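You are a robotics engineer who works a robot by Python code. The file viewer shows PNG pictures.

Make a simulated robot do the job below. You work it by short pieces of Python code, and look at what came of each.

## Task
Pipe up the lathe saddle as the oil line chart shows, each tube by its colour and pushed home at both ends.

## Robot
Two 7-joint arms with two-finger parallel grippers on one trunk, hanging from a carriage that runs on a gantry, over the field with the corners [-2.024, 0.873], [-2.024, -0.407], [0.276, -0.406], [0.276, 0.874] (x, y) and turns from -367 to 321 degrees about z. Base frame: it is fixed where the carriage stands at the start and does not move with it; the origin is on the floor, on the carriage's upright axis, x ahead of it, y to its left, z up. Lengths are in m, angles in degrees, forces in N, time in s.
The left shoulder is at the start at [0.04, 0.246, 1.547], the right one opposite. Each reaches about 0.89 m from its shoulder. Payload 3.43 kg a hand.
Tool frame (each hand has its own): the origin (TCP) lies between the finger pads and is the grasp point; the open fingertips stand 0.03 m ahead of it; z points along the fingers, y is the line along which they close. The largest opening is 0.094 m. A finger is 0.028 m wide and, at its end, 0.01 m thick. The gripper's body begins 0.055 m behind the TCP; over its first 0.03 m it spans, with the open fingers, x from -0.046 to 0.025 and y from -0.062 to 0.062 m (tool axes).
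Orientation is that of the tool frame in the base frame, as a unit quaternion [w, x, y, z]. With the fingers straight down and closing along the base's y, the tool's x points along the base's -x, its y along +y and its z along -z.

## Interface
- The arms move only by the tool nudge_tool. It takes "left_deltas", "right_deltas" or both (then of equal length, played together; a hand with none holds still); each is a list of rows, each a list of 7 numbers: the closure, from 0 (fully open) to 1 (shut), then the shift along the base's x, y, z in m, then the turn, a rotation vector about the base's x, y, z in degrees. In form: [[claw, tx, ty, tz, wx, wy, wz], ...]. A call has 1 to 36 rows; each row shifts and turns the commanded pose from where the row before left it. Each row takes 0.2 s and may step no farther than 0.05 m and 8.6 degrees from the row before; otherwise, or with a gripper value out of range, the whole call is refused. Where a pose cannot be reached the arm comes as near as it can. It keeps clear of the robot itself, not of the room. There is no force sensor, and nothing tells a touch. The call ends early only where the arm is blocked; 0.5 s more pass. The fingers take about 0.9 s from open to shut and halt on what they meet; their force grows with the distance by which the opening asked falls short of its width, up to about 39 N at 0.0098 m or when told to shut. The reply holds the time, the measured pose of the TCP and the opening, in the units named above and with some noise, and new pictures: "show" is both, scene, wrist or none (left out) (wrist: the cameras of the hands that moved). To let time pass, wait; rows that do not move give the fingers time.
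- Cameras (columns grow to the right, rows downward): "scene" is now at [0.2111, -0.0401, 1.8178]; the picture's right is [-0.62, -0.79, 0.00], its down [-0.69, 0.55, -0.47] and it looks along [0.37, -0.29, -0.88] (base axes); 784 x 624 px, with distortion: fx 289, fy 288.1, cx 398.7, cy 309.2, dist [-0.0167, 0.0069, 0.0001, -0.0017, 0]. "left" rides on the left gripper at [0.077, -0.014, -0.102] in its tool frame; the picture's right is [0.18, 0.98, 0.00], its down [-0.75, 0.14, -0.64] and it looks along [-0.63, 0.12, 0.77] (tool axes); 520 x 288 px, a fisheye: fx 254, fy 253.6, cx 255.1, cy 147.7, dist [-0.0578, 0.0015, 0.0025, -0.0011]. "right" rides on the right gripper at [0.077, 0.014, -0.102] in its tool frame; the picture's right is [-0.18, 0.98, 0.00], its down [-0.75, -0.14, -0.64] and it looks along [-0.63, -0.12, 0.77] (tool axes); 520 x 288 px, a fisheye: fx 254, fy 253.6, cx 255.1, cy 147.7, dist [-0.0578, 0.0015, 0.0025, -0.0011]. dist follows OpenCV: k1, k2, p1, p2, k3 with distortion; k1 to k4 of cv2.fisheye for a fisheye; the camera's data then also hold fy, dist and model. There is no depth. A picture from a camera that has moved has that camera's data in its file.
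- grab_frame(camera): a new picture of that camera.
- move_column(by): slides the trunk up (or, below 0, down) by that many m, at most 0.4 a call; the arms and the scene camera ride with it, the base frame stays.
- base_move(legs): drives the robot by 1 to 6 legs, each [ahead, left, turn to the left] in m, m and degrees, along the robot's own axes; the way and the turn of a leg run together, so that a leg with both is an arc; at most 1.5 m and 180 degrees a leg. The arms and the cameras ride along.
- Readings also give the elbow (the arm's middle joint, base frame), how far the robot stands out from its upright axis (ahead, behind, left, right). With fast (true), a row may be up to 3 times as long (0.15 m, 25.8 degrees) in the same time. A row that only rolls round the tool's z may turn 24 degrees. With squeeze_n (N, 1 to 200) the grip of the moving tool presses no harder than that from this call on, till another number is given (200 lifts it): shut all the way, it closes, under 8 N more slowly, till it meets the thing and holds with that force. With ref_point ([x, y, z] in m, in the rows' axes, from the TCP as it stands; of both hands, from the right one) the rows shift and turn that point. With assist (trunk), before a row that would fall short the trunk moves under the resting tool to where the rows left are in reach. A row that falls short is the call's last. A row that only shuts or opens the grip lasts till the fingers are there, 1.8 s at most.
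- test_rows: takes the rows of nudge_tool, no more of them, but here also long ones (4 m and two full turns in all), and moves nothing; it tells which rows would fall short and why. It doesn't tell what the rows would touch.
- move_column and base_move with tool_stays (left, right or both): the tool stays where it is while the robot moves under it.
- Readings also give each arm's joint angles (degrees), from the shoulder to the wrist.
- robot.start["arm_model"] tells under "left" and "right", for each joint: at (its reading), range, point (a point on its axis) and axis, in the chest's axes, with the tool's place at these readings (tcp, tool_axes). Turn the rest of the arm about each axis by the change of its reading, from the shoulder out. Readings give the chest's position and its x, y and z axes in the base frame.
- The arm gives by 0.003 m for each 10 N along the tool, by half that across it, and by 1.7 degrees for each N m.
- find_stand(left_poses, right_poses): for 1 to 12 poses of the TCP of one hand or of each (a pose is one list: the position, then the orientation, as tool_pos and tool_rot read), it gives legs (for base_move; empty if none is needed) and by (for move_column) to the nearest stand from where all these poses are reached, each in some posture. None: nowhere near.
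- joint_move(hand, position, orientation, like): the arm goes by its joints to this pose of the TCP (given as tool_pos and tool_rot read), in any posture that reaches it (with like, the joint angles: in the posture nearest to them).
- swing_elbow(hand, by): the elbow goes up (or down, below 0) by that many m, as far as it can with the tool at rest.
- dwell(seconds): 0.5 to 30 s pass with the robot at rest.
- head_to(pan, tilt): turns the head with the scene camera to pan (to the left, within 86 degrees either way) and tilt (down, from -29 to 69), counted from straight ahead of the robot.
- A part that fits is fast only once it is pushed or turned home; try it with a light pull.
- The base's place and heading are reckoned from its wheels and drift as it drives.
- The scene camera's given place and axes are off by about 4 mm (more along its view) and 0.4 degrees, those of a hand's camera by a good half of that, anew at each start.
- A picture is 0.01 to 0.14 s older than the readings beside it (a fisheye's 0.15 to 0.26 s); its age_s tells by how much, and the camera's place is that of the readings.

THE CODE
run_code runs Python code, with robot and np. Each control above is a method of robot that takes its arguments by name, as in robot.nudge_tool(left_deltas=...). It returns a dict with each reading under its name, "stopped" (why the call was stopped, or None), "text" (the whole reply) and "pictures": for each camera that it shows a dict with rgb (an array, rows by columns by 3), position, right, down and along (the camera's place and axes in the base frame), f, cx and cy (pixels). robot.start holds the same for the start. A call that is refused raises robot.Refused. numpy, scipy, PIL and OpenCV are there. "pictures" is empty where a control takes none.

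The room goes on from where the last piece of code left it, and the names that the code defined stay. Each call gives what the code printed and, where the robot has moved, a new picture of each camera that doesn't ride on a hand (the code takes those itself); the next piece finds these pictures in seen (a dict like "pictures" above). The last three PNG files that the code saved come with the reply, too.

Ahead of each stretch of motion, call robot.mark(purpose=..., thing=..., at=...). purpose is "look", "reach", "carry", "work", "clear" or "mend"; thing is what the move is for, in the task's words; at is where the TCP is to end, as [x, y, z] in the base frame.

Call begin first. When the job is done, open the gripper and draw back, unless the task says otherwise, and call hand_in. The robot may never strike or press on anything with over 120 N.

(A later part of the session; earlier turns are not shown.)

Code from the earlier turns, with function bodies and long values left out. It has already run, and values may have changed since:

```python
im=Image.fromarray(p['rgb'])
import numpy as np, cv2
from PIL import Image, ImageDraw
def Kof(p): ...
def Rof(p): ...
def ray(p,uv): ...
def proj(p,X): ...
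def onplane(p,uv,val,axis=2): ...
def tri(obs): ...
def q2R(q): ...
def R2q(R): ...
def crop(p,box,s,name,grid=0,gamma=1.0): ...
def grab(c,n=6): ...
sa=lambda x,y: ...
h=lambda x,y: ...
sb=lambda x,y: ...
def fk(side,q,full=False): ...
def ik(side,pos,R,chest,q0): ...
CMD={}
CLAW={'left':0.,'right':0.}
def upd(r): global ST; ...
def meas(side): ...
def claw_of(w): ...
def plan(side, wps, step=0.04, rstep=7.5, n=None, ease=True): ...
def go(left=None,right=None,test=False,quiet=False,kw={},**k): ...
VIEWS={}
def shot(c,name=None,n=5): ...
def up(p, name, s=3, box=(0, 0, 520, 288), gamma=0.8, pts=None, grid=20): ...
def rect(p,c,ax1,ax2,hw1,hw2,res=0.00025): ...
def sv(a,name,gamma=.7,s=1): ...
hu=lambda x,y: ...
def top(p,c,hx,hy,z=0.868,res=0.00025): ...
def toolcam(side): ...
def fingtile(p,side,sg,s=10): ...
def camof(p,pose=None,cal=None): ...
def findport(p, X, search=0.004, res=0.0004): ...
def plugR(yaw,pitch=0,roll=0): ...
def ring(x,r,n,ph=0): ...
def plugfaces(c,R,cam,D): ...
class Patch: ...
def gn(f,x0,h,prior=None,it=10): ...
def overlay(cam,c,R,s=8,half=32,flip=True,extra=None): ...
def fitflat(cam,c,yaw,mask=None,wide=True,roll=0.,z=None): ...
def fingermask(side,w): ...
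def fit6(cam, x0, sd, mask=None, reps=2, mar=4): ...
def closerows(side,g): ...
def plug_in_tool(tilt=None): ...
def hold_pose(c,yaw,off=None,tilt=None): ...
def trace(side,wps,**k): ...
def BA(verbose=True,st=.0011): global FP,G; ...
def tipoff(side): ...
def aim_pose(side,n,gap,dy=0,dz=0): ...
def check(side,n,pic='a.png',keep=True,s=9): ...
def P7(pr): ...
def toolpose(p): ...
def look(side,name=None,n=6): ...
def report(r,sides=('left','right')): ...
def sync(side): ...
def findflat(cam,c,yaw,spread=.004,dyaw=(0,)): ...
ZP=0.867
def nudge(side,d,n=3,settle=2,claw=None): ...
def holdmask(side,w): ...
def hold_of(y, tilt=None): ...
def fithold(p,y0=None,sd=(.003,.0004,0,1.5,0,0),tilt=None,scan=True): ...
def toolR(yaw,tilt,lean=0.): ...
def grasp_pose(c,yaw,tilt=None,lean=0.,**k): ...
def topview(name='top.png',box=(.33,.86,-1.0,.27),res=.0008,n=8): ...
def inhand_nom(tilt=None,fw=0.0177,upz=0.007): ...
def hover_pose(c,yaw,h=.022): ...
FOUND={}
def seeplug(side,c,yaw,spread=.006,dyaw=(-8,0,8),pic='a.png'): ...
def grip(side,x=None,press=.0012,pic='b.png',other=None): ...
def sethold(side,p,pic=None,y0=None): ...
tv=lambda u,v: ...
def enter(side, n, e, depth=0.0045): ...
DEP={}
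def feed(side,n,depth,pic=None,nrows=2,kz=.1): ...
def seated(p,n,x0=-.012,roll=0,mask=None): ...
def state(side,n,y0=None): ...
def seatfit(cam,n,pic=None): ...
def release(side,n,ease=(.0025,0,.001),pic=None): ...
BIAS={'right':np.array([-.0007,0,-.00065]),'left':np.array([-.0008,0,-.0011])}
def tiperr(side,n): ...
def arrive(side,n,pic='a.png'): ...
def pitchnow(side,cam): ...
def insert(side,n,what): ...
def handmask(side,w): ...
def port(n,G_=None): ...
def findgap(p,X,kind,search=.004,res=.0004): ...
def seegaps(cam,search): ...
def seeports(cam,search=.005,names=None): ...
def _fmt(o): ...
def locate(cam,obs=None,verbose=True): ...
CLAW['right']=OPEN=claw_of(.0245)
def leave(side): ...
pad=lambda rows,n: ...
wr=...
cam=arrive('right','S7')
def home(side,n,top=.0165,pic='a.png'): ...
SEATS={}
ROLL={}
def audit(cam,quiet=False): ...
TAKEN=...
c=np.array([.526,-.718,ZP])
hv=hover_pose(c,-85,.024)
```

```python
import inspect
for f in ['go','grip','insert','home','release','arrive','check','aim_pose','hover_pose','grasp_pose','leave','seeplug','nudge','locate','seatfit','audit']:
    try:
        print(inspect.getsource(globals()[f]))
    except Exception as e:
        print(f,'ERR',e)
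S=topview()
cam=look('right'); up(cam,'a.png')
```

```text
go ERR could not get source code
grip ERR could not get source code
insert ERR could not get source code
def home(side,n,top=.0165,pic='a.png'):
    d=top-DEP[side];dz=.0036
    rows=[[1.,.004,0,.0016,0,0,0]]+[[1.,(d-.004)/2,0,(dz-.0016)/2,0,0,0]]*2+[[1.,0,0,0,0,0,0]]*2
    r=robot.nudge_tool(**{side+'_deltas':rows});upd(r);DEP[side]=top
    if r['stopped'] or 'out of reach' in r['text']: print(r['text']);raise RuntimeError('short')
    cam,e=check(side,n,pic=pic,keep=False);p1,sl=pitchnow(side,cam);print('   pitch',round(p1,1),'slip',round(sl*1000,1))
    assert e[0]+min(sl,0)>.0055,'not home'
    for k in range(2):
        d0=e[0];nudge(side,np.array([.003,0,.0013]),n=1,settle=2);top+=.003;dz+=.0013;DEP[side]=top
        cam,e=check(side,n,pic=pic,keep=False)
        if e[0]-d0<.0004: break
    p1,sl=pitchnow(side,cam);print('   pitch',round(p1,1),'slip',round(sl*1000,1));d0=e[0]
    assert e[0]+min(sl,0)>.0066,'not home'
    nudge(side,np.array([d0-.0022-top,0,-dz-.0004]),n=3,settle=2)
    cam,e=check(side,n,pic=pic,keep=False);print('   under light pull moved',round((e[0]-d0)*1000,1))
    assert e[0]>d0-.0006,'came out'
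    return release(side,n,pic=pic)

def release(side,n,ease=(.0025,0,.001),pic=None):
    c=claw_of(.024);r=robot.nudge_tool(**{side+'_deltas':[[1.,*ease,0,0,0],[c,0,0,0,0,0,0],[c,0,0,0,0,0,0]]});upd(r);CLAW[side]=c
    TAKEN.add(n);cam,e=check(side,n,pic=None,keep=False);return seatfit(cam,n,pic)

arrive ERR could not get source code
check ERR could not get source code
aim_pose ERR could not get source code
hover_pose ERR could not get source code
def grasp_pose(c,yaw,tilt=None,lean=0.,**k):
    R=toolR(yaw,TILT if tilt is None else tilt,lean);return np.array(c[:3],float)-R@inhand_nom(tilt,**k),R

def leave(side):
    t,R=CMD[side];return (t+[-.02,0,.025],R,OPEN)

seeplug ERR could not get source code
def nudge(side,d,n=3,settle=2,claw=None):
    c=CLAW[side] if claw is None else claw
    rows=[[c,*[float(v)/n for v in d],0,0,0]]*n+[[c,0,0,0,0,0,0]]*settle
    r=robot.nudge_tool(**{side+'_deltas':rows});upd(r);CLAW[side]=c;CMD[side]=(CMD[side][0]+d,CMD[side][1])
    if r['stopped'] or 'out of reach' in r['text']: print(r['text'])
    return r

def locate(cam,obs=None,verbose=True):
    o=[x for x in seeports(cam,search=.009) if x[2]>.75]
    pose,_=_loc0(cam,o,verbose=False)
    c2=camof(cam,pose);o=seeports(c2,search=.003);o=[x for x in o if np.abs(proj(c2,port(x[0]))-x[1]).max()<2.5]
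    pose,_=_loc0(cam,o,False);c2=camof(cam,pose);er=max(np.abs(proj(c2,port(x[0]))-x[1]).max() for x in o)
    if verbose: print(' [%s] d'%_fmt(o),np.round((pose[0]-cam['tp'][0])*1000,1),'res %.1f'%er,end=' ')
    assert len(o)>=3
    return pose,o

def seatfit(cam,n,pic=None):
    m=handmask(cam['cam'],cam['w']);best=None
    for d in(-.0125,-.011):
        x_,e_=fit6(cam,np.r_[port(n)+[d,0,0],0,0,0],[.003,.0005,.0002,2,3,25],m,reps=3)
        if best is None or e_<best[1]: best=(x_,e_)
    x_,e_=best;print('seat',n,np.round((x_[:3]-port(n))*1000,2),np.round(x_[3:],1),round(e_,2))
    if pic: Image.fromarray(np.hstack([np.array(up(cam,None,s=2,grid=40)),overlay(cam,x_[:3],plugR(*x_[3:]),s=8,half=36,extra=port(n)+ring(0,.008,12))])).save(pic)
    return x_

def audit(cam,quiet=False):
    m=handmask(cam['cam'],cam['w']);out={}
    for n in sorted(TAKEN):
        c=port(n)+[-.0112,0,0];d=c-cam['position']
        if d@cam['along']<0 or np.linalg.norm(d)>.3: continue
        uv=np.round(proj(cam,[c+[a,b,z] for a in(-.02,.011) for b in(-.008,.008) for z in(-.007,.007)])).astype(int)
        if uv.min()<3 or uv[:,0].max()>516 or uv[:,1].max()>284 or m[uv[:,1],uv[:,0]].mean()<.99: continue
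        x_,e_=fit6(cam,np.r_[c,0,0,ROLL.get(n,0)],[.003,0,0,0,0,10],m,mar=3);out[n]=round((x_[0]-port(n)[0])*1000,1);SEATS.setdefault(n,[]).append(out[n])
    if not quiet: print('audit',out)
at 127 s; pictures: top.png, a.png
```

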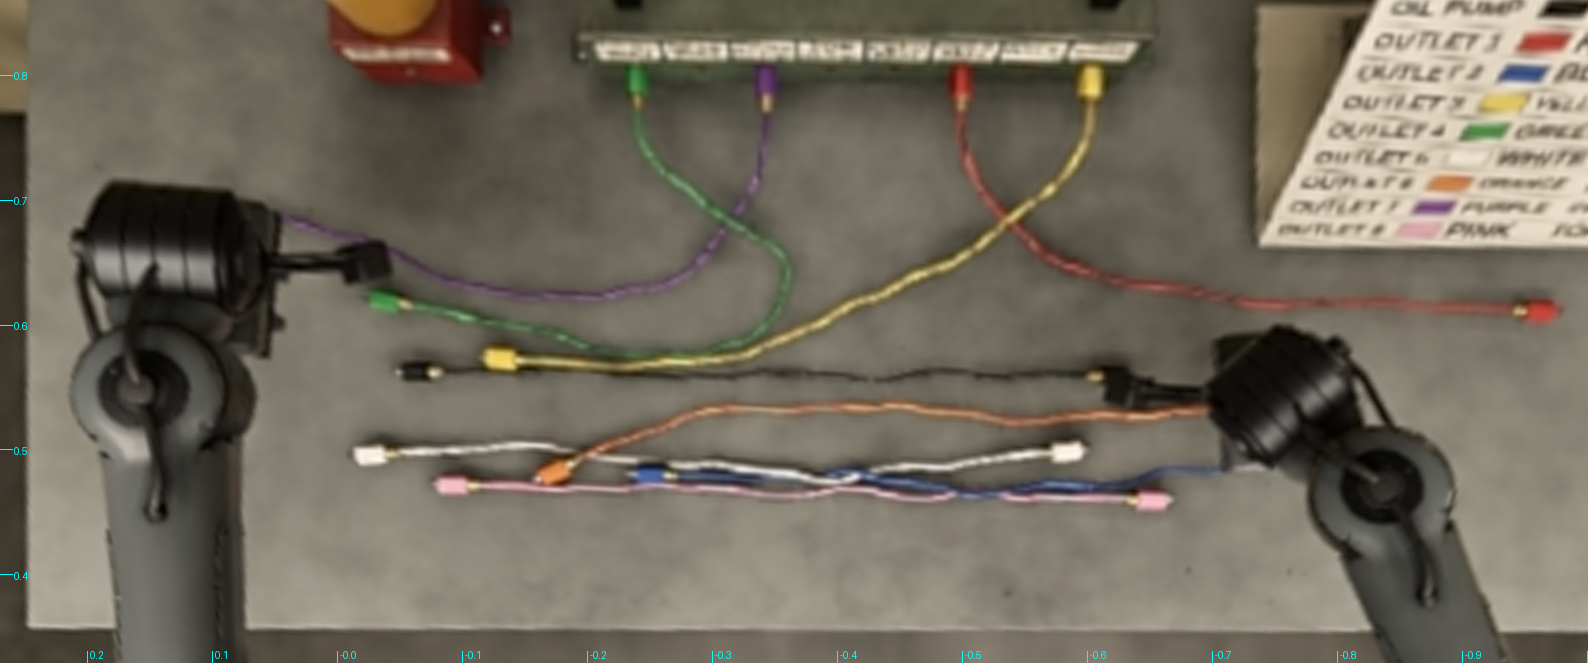

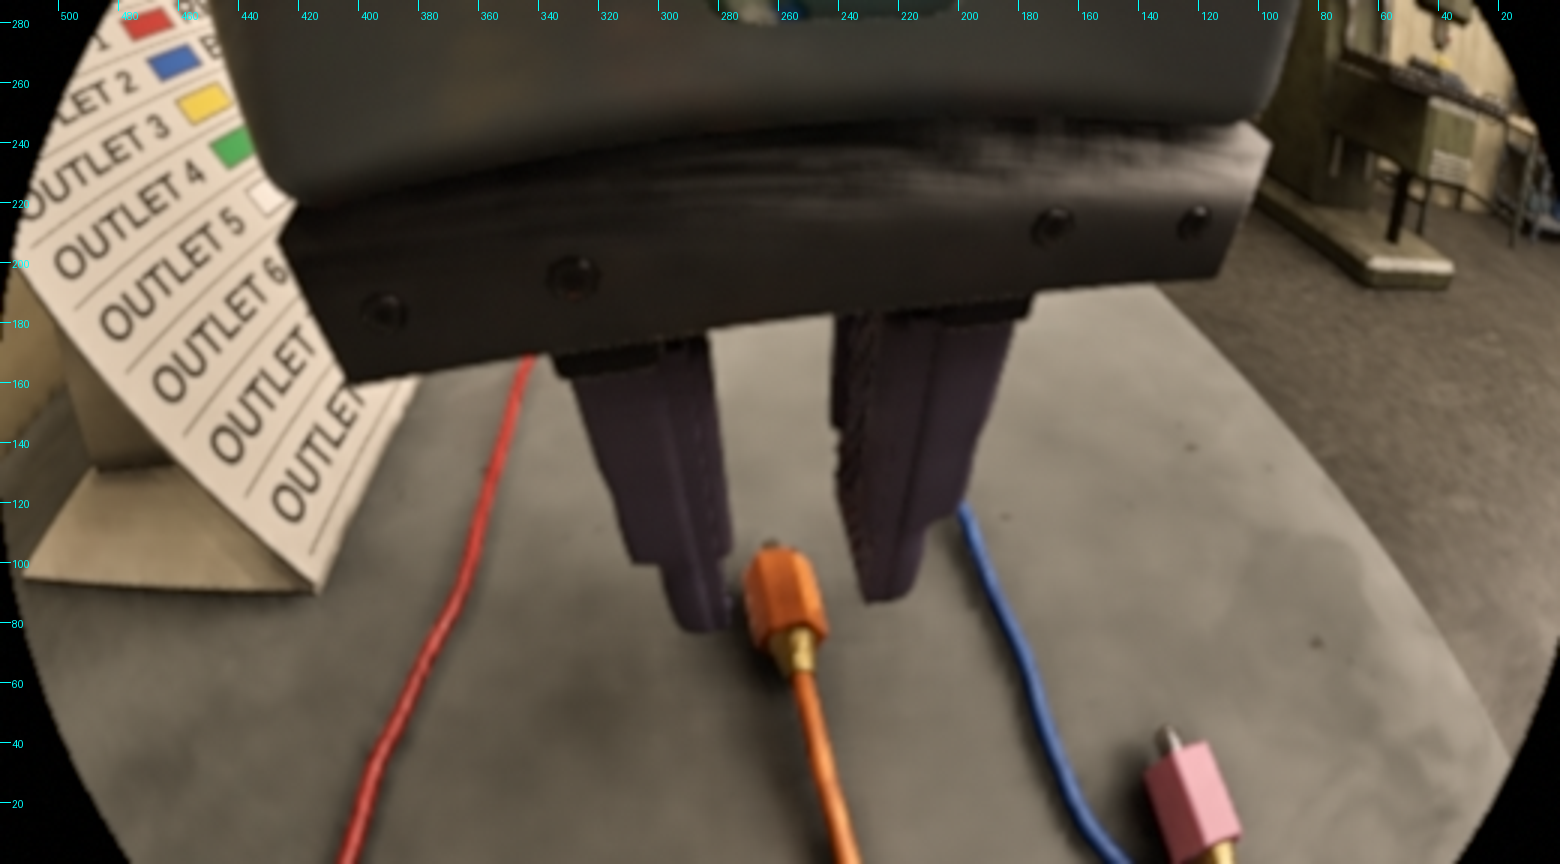

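```python
import glob,re,os
fs=sorted(glob.glob('lib*.py'),key=os.path.getmtime);print([(f,os.path.getsize(f)) for f in fs])
def src(name):
    out=None
    for f in fs:
        t=open(f).read()
        for m in re.finditer(r'^def '+name+r'\(.*?(?=^\S|\Z)',t,re.S|re.M): out=(f,m.group(0))
    return out
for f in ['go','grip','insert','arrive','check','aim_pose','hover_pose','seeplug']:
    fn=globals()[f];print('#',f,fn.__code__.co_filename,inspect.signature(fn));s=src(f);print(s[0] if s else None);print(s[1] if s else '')
print(FOUND,CMD,CLAW)
```

```text
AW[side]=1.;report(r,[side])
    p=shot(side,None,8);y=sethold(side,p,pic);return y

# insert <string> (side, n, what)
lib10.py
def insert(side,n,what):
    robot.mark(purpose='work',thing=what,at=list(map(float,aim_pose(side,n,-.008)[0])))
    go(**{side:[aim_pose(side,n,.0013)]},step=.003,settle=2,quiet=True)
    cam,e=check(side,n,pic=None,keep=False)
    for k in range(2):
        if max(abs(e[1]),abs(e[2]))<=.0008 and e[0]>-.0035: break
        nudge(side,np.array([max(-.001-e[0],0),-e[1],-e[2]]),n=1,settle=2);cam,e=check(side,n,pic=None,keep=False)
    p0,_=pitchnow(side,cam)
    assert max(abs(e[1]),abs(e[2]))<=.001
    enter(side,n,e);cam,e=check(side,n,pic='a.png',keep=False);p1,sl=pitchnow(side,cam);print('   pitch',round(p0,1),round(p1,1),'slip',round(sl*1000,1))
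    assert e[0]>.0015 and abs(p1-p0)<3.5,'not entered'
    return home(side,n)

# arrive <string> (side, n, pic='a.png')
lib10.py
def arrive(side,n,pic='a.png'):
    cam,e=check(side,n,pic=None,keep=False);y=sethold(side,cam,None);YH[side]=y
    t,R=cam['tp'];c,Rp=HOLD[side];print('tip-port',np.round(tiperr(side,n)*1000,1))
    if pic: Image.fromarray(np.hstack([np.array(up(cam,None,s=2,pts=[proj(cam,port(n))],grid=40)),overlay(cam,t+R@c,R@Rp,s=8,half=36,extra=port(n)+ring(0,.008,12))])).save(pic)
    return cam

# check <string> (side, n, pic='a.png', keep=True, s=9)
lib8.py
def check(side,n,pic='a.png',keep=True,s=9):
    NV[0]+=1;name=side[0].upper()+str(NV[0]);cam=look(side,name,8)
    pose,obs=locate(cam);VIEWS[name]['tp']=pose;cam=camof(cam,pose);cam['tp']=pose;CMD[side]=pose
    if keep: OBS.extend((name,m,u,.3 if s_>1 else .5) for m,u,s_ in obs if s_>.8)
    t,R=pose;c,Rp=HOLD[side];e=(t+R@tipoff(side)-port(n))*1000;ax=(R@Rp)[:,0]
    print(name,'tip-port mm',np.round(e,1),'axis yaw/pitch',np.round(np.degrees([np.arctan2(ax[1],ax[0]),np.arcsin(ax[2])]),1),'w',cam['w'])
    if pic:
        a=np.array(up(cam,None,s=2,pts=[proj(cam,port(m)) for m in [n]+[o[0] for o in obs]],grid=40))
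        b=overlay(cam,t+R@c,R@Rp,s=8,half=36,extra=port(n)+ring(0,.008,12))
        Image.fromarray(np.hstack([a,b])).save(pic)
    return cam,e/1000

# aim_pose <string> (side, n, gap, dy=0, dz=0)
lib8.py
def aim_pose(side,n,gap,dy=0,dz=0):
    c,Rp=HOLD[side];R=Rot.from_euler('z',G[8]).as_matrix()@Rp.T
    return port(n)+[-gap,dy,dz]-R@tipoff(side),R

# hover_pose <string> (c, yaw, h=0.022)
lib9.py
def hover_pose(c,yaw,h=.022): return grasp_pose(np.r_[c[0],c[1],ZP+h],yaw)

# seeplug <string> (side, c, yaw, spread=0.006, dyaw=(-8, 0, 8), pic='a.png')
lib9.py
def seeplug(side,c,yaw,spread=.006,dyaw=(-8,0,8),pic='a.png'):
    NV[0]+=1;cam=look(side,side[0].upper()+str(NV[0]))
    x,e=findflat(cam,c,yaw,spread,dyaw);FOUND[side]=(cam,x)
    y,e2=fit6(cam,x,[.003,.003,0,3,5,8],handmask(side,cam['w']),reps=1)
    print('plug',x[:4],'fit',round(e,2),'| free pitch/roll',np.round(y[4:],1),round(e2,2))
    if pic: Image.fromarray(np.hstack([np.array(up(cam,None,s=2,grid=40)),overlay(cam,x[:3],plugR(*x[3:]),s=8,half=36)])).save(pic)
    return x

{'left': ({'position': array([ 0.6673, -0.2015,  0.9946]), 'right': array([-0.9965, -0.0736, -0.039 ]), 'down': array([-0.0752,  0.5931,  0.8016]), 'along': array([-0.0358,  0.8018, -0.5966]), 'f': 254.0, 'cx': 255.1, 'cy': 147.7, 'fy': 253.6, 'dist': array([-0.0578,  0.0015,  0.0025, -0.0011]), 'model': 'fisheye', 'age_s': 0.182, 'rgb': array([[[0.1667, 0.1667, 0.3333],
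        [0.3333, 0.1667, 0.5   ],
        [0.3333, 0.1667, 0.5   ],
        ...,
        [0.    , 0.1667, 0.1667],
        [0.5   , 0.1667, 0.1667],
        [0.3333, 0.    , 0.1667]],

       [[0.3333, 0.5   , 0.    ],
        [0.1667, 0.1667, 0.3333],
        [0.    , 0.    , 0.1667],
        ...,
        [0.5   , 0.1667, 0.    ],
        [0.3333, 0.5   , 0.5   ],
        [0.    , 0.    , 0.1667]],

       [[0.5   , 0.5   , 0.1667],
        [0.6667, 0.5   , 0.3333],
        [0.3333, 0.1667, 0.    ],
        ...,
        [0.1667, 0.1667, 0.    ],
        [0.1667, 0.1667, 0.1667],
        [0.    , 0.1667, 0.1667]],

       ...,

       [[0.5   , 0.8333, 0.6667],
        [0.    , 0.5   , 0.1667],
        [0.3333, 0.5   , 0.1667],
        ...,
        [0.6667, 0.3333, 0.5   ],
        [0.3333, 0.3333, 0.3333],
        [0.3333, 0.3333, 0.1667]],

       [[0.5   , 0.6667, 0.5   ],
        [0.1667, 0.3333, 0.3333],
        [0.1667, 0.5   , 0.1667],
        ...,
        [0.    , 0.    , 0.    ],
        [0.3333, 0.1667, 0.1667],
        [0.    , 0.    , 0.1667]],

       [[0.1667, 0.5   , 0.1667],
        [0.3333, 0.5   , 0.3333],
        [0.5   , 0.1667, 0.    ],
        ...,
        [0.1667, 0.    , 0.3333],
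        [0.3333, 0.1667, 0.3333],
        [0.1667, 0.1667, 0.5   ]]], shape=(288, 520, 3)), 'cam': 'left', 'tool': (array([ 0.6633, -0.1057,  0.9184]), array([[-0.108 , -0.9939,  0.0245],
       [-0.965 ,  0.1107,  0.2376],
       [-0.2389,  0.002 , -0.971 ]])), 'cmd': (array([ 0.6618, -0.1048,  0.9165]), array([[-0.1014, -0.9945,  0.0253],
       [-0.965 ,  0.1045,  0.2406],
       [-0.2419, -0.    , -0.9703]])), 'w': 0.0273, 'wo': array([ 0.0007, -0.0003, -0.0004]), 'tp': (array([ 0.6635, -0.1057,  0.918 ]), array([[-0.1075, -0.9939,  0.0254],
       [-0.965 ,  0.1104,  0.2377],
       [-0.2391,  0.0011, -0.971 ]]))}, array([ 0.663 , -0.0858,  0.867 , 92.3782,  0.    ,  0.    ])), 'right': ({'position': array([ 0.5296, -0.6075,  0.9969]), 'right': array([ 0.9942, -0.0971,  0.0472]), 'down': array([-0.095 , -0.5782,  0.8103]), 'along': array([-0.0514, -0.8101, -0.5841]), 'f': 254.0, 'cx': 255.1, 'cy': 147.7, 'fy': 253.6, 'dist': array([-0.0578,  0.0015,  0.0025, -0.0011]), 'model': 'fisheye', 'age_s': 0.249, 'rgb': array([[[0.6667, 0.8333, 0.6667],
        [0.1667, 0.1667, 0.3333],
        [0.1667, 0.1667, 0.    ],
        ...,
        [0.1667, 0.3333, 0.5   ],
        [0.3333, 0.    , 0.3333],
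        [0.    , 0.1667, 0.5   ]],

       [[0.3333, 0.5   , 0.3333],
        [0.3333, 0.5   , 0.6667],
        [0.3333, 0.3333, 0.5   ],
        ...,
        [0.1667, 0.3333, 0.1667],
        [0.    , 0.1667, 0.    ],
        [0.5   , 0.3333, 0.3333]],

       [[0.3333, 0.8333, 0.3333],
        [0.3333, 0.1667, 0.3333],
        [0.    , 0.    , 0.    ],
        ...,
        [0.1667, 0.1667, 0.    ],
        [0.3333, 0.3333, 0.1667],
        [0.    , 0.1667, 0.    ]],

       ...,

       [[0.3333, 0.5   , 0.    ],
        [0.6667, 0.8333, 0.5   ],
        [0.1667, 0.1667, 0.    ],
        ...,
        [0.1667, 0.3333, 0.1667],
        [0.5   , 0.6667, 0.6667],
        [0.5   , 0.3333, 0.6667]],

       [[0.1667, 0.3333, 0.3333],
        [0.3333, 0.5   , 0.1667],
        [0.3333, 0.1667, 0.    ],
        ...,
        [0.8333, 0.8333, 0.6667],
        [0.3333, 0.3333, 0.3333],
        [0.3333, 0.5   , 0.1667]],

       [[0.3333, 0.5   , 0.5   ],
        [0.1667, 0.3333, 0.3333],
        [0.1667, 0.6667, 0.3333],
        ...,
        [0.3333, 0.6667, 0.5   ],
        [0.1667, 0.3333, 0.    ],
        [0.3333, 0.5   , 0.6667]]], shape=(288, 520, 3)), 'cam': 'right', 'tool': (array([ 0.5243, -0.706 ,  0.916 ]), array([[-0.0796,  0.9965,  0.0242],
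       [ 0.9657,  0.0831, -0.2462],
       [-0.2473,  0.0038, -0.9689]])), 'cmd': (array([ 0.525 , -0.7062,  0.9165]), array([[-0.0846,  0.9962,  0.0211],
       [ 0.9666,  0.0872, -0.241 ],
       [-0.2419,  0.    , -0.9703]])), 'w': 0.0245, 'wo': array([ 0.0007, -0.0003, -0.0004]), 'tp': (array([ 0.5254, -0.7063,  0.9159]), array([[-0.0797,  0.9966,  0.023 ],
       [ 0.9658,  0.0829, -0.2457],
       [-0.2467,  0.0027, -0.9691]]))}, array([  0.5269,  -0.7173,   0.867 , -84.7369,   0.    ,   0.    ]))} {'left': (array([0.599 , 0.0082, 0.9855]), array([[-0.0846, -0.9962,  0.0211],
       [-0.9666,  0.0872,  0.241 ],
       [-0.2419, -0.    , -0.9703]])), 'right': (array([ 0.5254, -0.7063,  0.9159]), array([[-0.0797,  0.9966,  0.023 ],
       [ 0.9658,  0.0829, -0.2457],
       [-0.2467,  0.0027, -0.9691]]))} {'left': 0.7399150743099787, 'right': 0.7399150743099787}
at 127 s; pictures: none, as the robot has not moved
```

```python
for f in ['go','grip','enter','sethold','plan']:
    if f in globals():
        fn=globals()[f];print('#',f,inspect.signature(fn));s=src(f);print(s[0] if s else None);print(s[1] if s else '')
```

```text
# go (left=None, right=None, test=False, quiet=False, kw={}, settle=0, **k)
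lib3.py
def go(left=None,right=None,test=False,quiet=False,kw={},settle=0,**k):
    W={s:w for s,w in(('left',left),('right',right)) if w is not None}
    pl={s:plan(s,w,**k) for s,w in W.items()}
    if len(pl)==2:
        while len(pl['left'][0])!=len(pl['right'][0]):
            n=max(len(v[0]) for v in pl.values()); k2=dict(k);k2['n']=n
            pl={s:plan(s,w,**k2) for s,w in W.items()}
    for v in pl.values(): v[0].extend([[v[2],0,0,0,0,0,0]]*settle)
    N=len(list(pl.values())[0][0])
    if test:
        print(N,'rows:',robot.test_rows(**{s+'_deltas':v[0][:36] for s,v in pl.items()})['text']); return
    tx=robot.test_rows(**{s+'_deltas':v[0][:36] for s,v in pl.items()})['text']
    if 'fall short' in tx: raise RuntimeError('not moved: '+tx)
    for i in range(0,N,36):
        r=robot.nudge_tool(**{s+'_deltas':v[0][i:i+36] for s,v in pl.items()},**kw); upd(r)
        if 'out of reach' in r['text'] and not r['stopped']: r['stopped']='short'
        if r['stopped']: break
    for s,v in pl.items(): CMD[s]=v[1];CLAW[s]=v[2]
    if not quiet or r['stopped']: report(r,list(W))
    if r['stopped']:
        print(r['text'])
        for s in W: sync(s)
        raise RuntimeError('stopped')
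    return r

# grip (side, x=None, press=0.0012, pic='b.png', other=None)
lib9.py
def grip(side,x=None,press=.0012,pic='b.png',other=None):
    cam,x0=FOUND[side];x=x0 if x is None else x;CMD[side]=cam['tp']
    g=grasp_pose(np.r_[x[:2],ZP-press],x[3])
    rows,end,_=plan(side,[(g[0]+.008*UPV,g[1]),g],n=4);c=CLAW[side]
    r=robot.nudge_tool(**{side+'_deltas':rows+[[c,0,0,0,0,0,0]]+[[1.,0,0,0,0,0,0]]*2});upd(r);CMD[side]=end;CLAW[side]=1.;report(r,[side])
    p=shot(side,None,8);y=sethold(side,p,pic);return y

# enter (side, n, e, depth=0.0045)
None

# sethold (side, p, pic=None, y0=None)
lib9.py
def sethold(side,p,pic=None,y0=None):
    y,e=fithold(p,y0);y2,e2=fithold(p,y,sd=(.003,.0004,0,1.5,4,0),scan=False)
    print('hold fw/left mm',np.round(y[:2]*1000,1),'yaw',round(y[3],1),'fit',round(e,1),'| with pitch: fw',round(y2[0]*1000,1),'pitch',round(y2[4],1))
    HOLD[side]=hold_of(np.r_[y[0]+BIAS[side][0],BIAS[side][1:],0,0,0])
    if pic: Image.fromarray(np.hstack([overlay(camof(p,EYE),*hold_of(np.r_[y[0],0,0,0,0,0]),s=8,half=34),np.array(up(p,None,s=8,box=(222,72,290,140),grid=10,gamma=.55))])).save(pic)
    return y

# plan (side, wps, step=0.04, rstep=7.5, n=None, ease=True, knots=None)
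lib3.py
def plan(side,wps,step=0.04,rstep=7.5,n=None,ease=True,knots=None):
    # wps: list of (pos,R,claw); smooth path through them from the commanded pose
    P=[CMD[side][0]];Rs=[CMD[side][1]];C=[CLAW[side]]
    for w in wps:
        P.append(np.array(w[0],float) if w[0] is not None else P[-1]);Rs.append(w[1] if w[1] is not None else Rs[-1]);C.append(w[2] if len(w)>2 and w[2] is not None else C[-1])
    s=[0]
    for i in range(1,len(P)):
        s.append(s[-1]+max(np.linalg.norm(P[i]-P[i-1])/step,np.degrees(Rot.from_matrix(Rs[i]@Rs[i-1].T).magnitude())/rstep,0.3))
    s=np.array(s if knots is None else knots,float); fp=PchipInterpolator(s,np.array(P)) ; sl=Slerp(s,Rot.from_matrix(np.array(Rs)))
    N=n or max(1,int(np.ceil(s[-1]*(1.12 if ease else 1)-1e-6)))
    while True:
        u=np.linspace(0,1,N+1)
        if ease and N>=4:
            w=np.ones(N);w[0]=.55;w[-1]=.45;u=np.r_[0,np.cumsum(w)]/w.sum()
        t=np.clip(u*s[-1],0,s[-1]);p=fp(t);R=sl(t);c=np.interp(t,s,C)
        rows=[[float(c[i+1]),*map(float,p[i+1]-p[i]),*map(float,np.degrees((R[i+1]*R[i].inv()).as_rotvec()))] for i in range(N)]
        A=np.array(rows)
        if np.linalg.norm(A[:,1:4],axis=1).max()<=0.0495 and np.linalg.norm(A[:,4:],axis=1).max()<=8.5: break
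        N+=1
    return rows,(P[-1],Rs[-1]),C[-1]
at 127 s; pictures: none, as the robot has not moved
```

```python
side='right';n='S6'
robot.mark(purpose='reach',thing='orange tube',at=[float(v) for v in grasp_pose(FOUND[side][1][:3],FOUND[side][1][3])[0]])
y=grip(side,pic='b.png')
```

```text
right t 129.3 pos [ 0.5257 -0.704   0.8915] err mm [-0.1  1.5  0.2] rot [ 0.3 -0.2 -0. ] w 0.0144 q [-22, 27, -14, 101, -19, -75, 127]
hold fw/left mm [ 1.1 -0.4] yaw 0.8 fit 4.1 | with pitch: fw 0.6 pitch -1.8
at 129 s; pictures: scene, b.png
```

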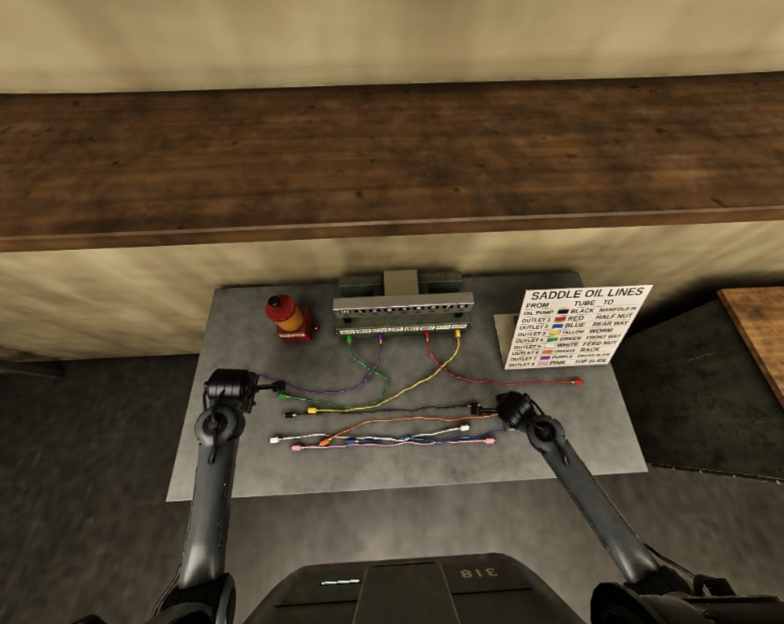

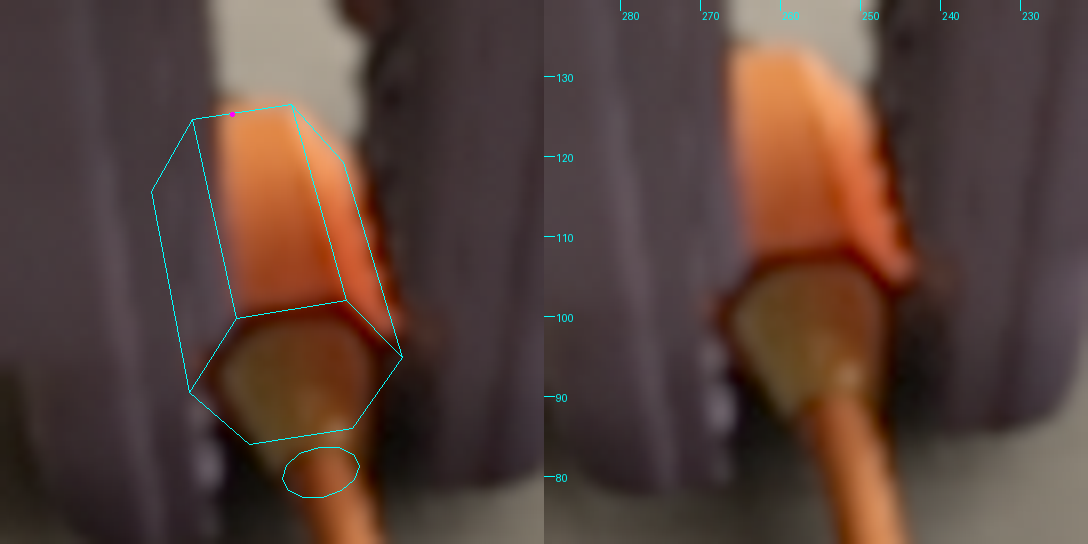

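```python
robot.mark(purpose='carry',thing='orange tube',at=list(map(float,aim_pose(side,n,.006)[0])))
r=go(right=[grasp_pose((.530,-.712,.895),-82),grasp_pose((.61,-.60,.918),-42),aim_pose(side,n,.035,dz=.003),aim_pose(side,n,.006)],step=.03,settle=2)
cam=arrive(side,n)
```

```text
right t 132.9 pos [ 0.7475 -0.5414  0.9237] err mm [-2.2  0.8 -0.8] rot [0.1 0.4 0.2] w 0.0144 q [21, 21, -41, 75, -43, -59, 79]
 [S3 S4 G2 G3 G4] d [-0.3  0.2  0.4] res 0.1 R77 tip-port mm [-7.7  0.8 -0.3] axis yaw/pitch [ 0.4 -0.4] w 0.0144
hold fw/left mm [2.  0.1] yaw 1.3 fit 5.4 | with pitch: fw 1.8 pitch -0.9
tip-port [-6.7  0.8 -0.3]
at 133 s; pictures: scene, a.png
```

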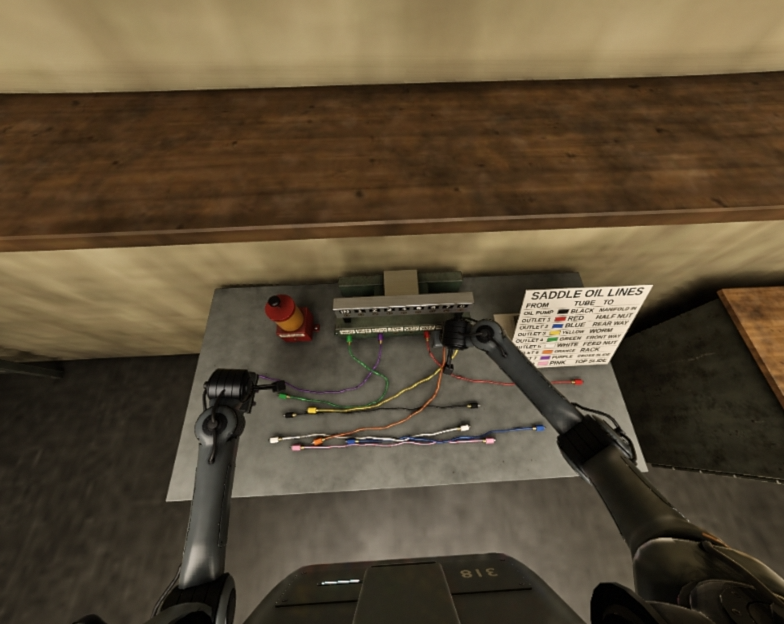

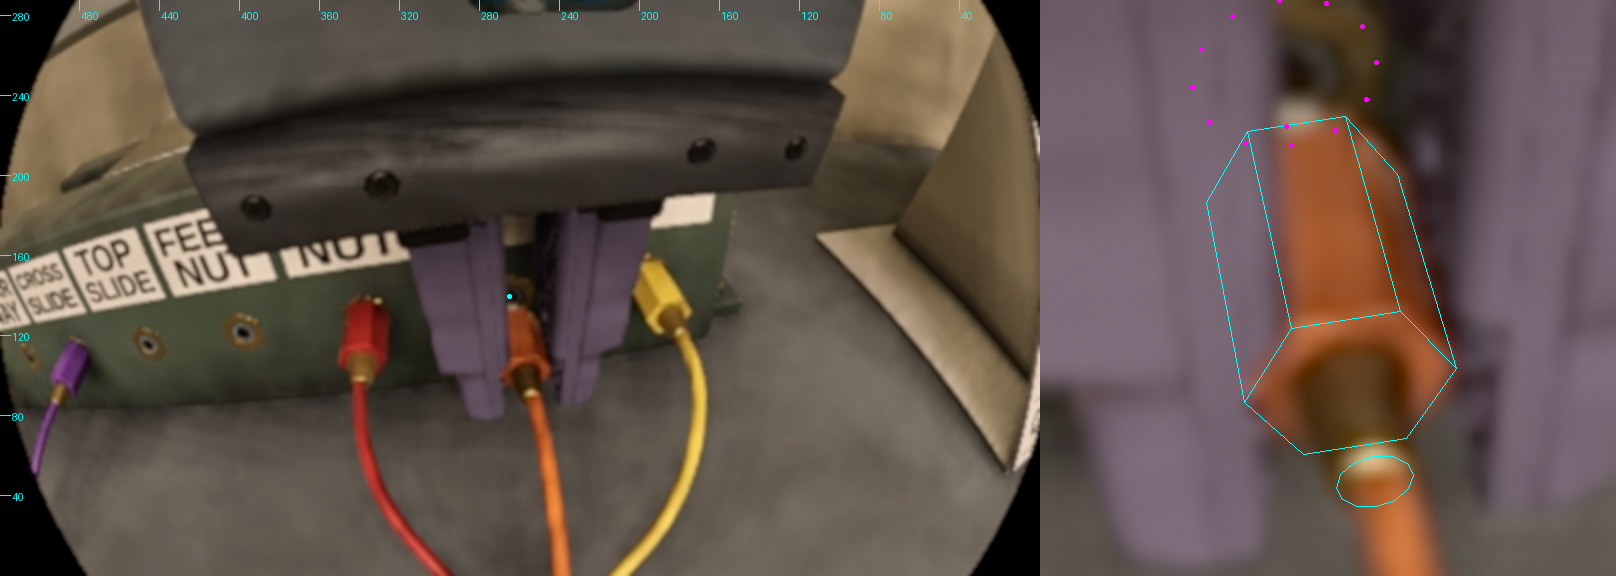

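```python
x=insert(side,n,'orange tube into RACK port');CLAW[side]=OPEN
```

```text
[S3 S4 G2 G3 G4] d [-0.7 -0.4 -0. ] res 0.3 R78 tip-port mm [-2.5 -0.1  0.6] axis yaw/pitch [ 0.1 -0.1] w 0.0144
 [S3 S4 G2 G3 G4] d [ 0.5  0.2 -0.1] res 0.1 R79 tip-port mm [2.1 0.  0.6] axis yaw/pitch [ 0.1 -0.3] w 0.0144
   pitch -1.0 -0.8 slip -0.2
 [S3 S4 G3 G4] d [-0.9  0.8 -0.2] res 0.1 R80 tip-port mm [7.7 0.2 0.4] axis yaw/pitch [ 0.3 -1.1] w 0.0144
   pitch -2.4 slip -0.8
 [S3 S4 G3 G4] d [-0.9  0.4 -0.6] res 0.1 R81 tip-port mm [7.6 0.1 0.4] axis yaw/pitch [ 0.3 -1.5] w 0.0144
   pitch -1.4 slip -0.8
 [S3 S4 G3 G4] d [ 0.6 -0.9 -0.2] res 0.1 R82 tip-port mm [7.7 0.1 0.2] axis yaw/pitch [ 0.  -0.2] w 0.0144
   under light pull moved 0.2
 [S3 S4 G3 G4] d [-0.1 -1.2  0.1] res 0.2 R83 tip-port mm [11.5 -0.8  1.9] axis yaw/pitch [-0.1  0.3] w 0.0243
seat S6 [-11.45  -0.02   0.17] [-0.1 -0.6 -1.2] 3.35
at 139 s; pictures: scene, a.png
```

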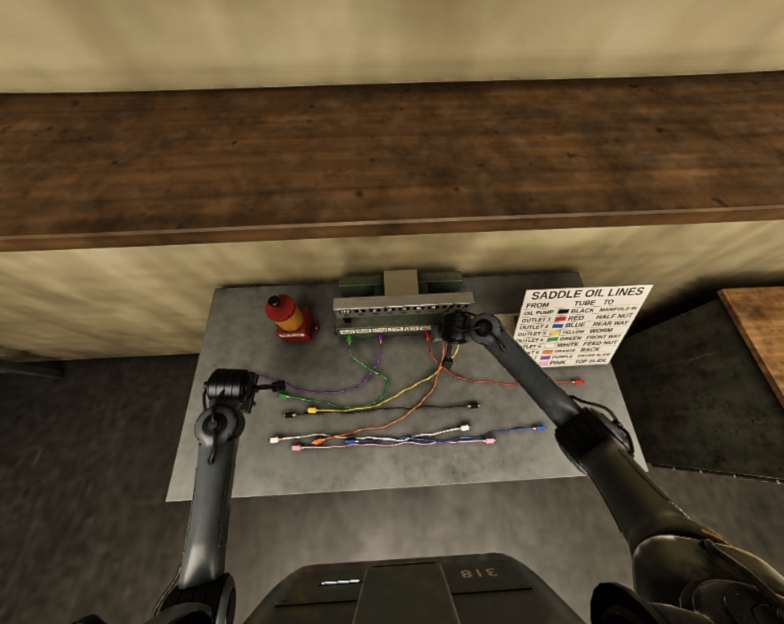

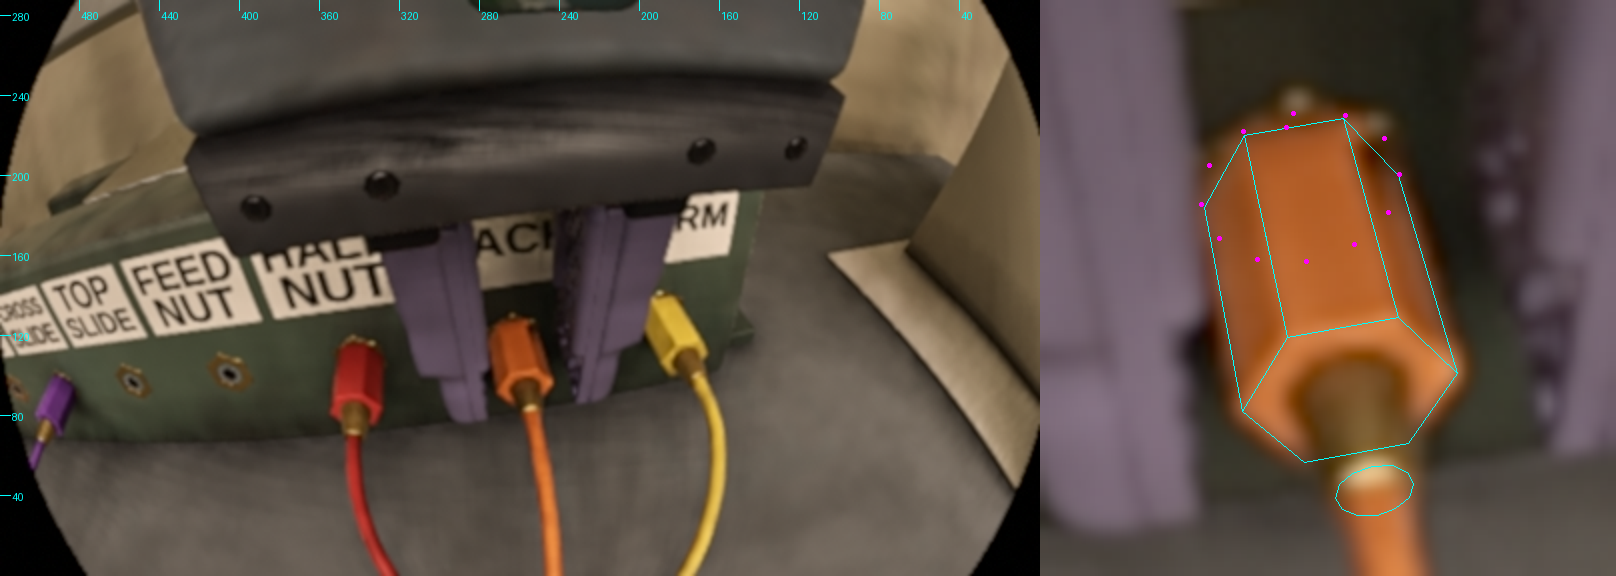

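```python
print(src('topview')[1]); print(src('tv'))
S=topview()
im=Image.open('top.png');im.crop((330,380,1400,560)).resize((2140,360),Image.LANCZOS).save('a.png')
print(src('upd')[1] if src('upd') else None, src('sync')[1], src('look')[1])
```

```text
Traceback (most recent call last):
  File "code90", line 1, in <module>
    print(src('topview')[1]); print(src('tv'))
          ~~~~~~~~~~~~~~^^^
TypeError: 'NoneType' object is not subscriptable
at 139 s; pictures: none, as the robot has not moved
```

```python
S=topview()
im=Image.open('top.png');im.crop((330,380,1400,560)).resize((2140,360),Image.LANCZOS).save('a.png')
for f in ['upd','sync','look','report']:
    s=src(f);print(s[1] if s else None)
```

```text
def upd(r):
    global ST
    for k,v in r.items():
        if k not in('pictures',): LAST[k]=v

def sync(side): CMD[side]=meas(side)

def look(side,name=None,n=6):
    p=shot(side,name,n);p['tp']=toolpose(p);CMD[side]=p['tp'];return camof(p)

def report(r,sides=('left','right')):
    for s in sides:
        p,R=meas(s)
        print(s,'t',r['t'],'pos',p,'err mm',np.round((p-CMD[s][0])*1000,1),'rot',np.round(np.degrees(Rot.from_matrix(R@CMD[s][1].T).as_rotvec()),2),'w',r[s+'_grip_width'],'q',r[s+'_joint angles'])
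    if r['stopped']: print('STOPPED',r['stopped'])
at 139 s; pictures: top.png
```

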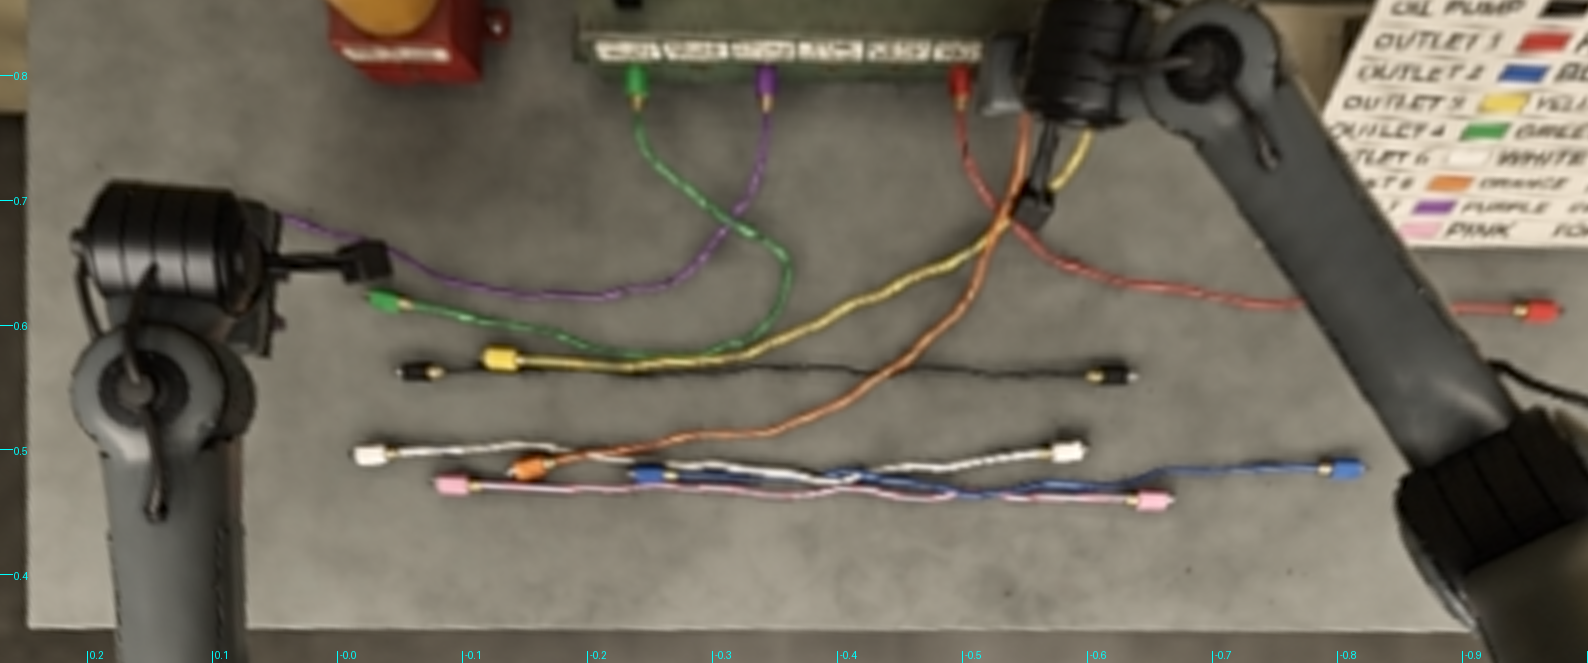

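View a.png

```text
The path a.png is not an absolute path, it should start with `/`. Maybe you meant /a.png?
```

```python
print(os.getcwd())
if '_nt0' not in globals(): _nt0=robot.nudge_tool
ACC={s:np.array(meas(s)[0],float) for s in('left','right')};RES={'left':[],'right':[]}
def _nt(**k):
    r=_nt0(**k)
    for s in('left','right'):
        if s+'_deltas' in k: ACC[s]=ACC[s]+np.array(k[s+'_deltas'])[:,1:4].sum(0)
    return r
try:
    robot.nudge_tool=_nt;print('wrapped',robot.nudge_tool is _nt)
except Exception as e: print(e)
def lag(side,keep=True):
    d=meas(side)[0]-ACC[side]
    if keep: RES[side].append(d)
    print('   lag',side,np.round(d*1000,1),'mean',np.round(np.mean(RES[side],0)*1000,1),len(RES[side]));return d
lag('right');lag('left')
print(tv(1067,451),tv(1040,455),tv(1067,486),tv(1346,469))
im=Image.open('top.png');im.crop((600,420,1200,530)).resize((1800,330),Image.LANCZOS).save('b.png')
```

```text
/workdir/runs/start0
wrapped True
   lag right [0. 0. 0.] mean [0. 0. 0.] 1
   lag left [0. 0. 0.] mean [0. 0. 0.] 1
[ 0.4922 -0.5826  0.867 ] [ 0.489 -0.561  0.867] [ 0.4642 -0.5826  0.867 ] [ 0.4778 -0.8058  0.867 ]
at 139 s; pictures: b.png
```

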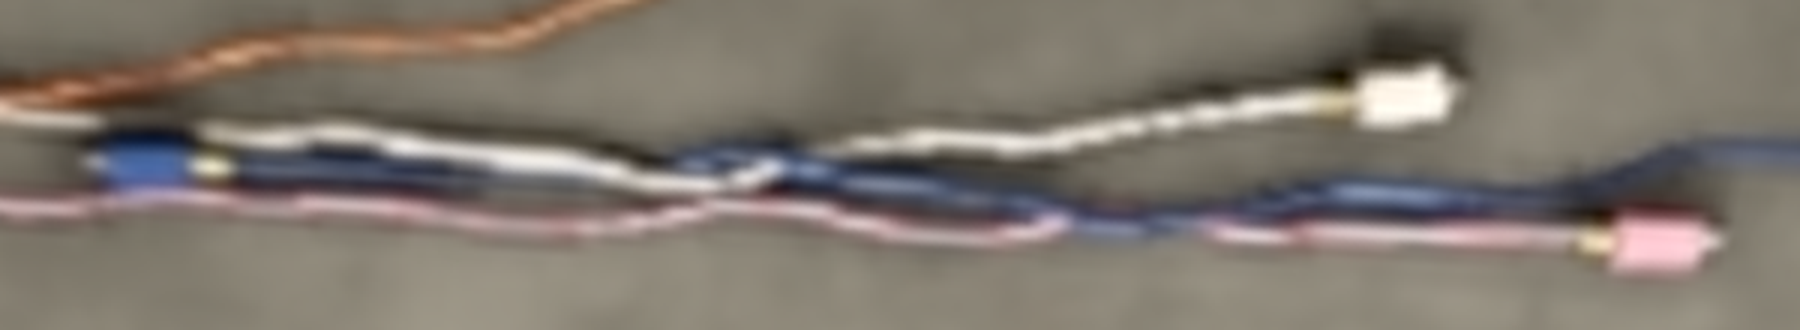

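```python
c=np.array([.493,-.583]);yaw=-84;hv=hover_pose(c,yaw,.024)
robot.mark(purpose='reach',thing='white tube',at=list(map(float,hv[0])))
r=go(right=[leave('right'),grasp_pose((.66,-.56,.945),-30),grasp_pose((.52,-.582,.915),-78),hv],settle=2)
lag('right')
x=seeplug('right',c,yaw,.008,(-8,0,8))
```

```text
right t 142.4 pos [ 0.4905 -0.5697  0.9185] err mm [-1.3  1.5  2. ] rot [-0.1  0.   0. ] w 0.0243 q [-14, 29, -42, 107, -12, -86, 144]
   lag right [-0.5  0.5  2.3] mean [-0.3  0.3  1.1] 2
plug [  0.4928  -0.5796   0.867  -83.204 ] fit 1.43 | free pitch/roll [ 3.1 -2.1] 1.25
at 142 s; pictures: scene, a.png
```

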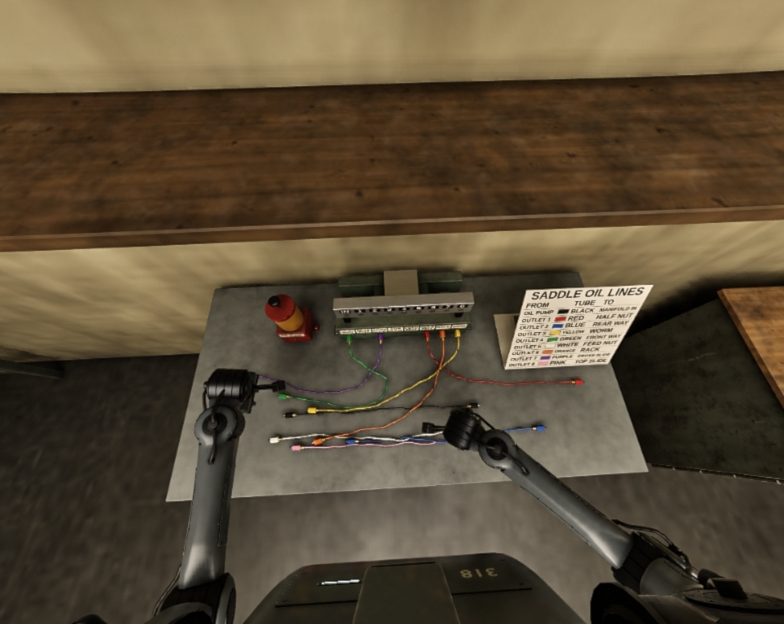

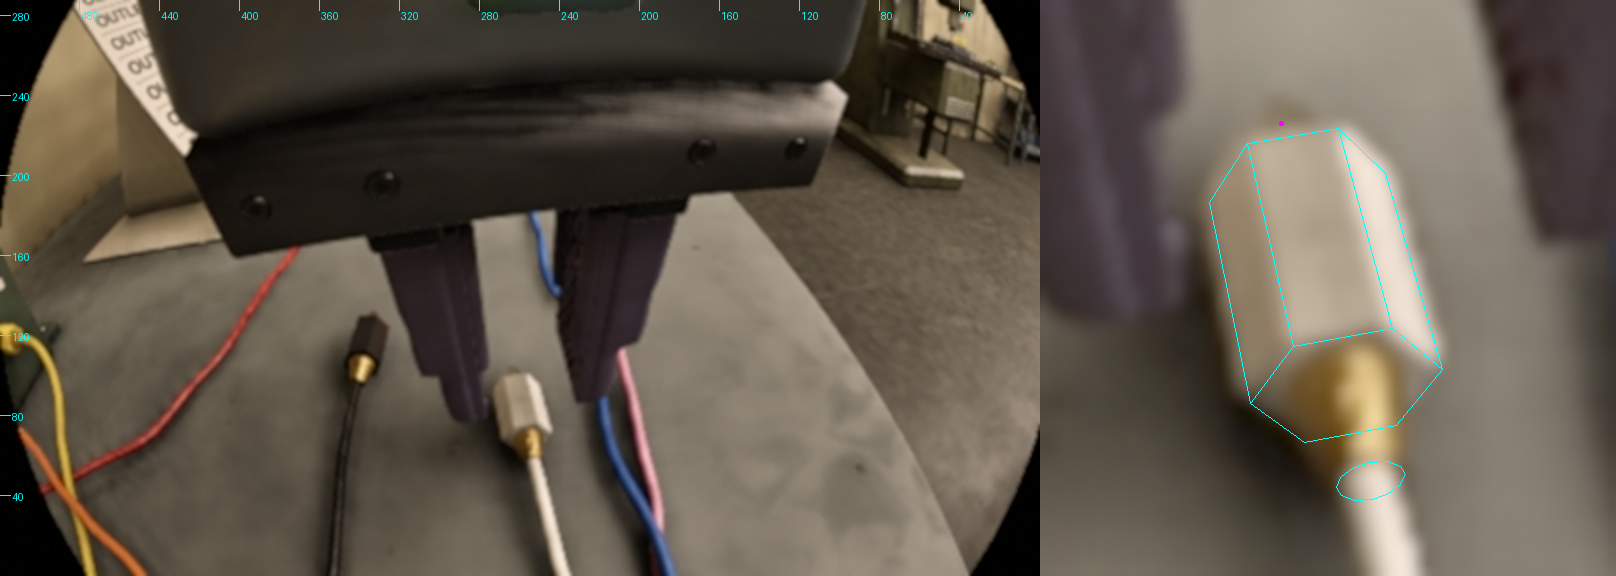

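```python
from scipy.optimize import least_squares
def onplane(cam,uv,z):
    c=cam['position']+cam['along']*.15
    s=least_squares(lambda p:np.ravel(proj(cam,np.r_[p,z]))-np.array(uv),c[:2],x_scale=.01);return np.r_[s.x,z]
def footprint(side,cam,x,pic='b.png',w=.0245,off=0.,s=5):
    R=plugR(x[3],0,0);pts=[]
    for sg in(-1,1):
        for a in np.linspace(-.016,.008,7):
            for b in(w/2,w/2+.010): pts.append(np.r_[x[:2],.861]+R@[a,sg*b+off,0])
    uv=proj(cam,pts);c0=np.ravel(proj(cam,x[:3]));box=(int(c0[0]-80),max(0,int(c0[1]-60)),int(c0[0]+80),int(c0[1]+50))
    up(cam,pic,s=s,box=box,grid=20,pts=list(uv))
cam=camof(FOUND['right'][0]);x=FOUND['right'][1]
print([onplane(cam,uv,.862) for uv in[(218,85),(216,70),(211,55)]])
footprint('right',cam,x)
```

```text
[array([ 0.4645, -0.5836,  0.862 ]), array([ 0.4654, -0.5703,  0.862 ]), array([ 0.4643, -0.5577,  0.862 ])]
at 142 s; pictures: b.png
```

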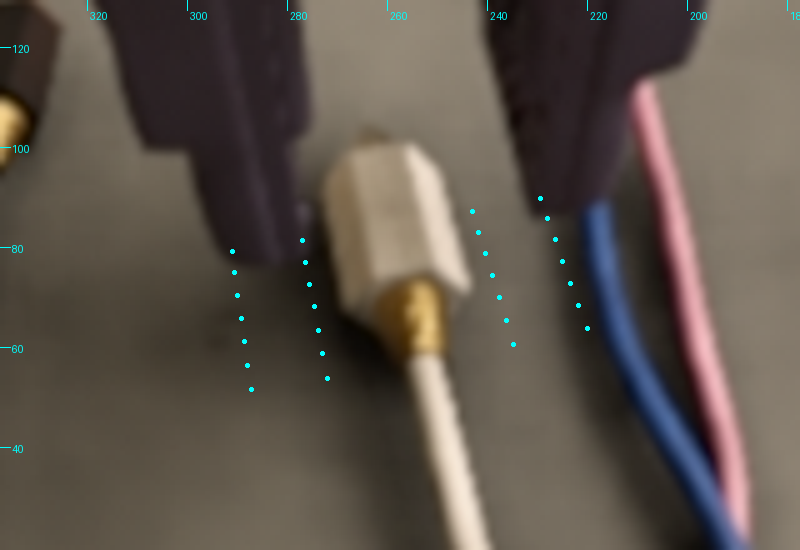

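```python
side='right';n='S4'
robot.mark(purpose='reach',thing='white tube',at=[float(v) for v in grasp_pose(FOUND[side][1][:3],FOUND[side][1][3])[0]])
y=grip(side,pic='b.png');lag(side,keep=False)
```

```text
right t 144.4 pos [ 0.4915 -0.567   0.8924] err mm [0.1 0.8 1.1] rot [0.2 0.1 0.1] w 0.0144 q [-10, 29, -45, 102, -18, -83, 150]
hold fw/left mm [ 0.9 -0.2] yaw 0.5 fit 3.3 | with pitch: fw 1.1 pitch 0.9
   lag right [-0.3  0.3  3.1] mean [-0.3  0.3  1.1] 2
at 144 s; pictures: scene, b.png
```

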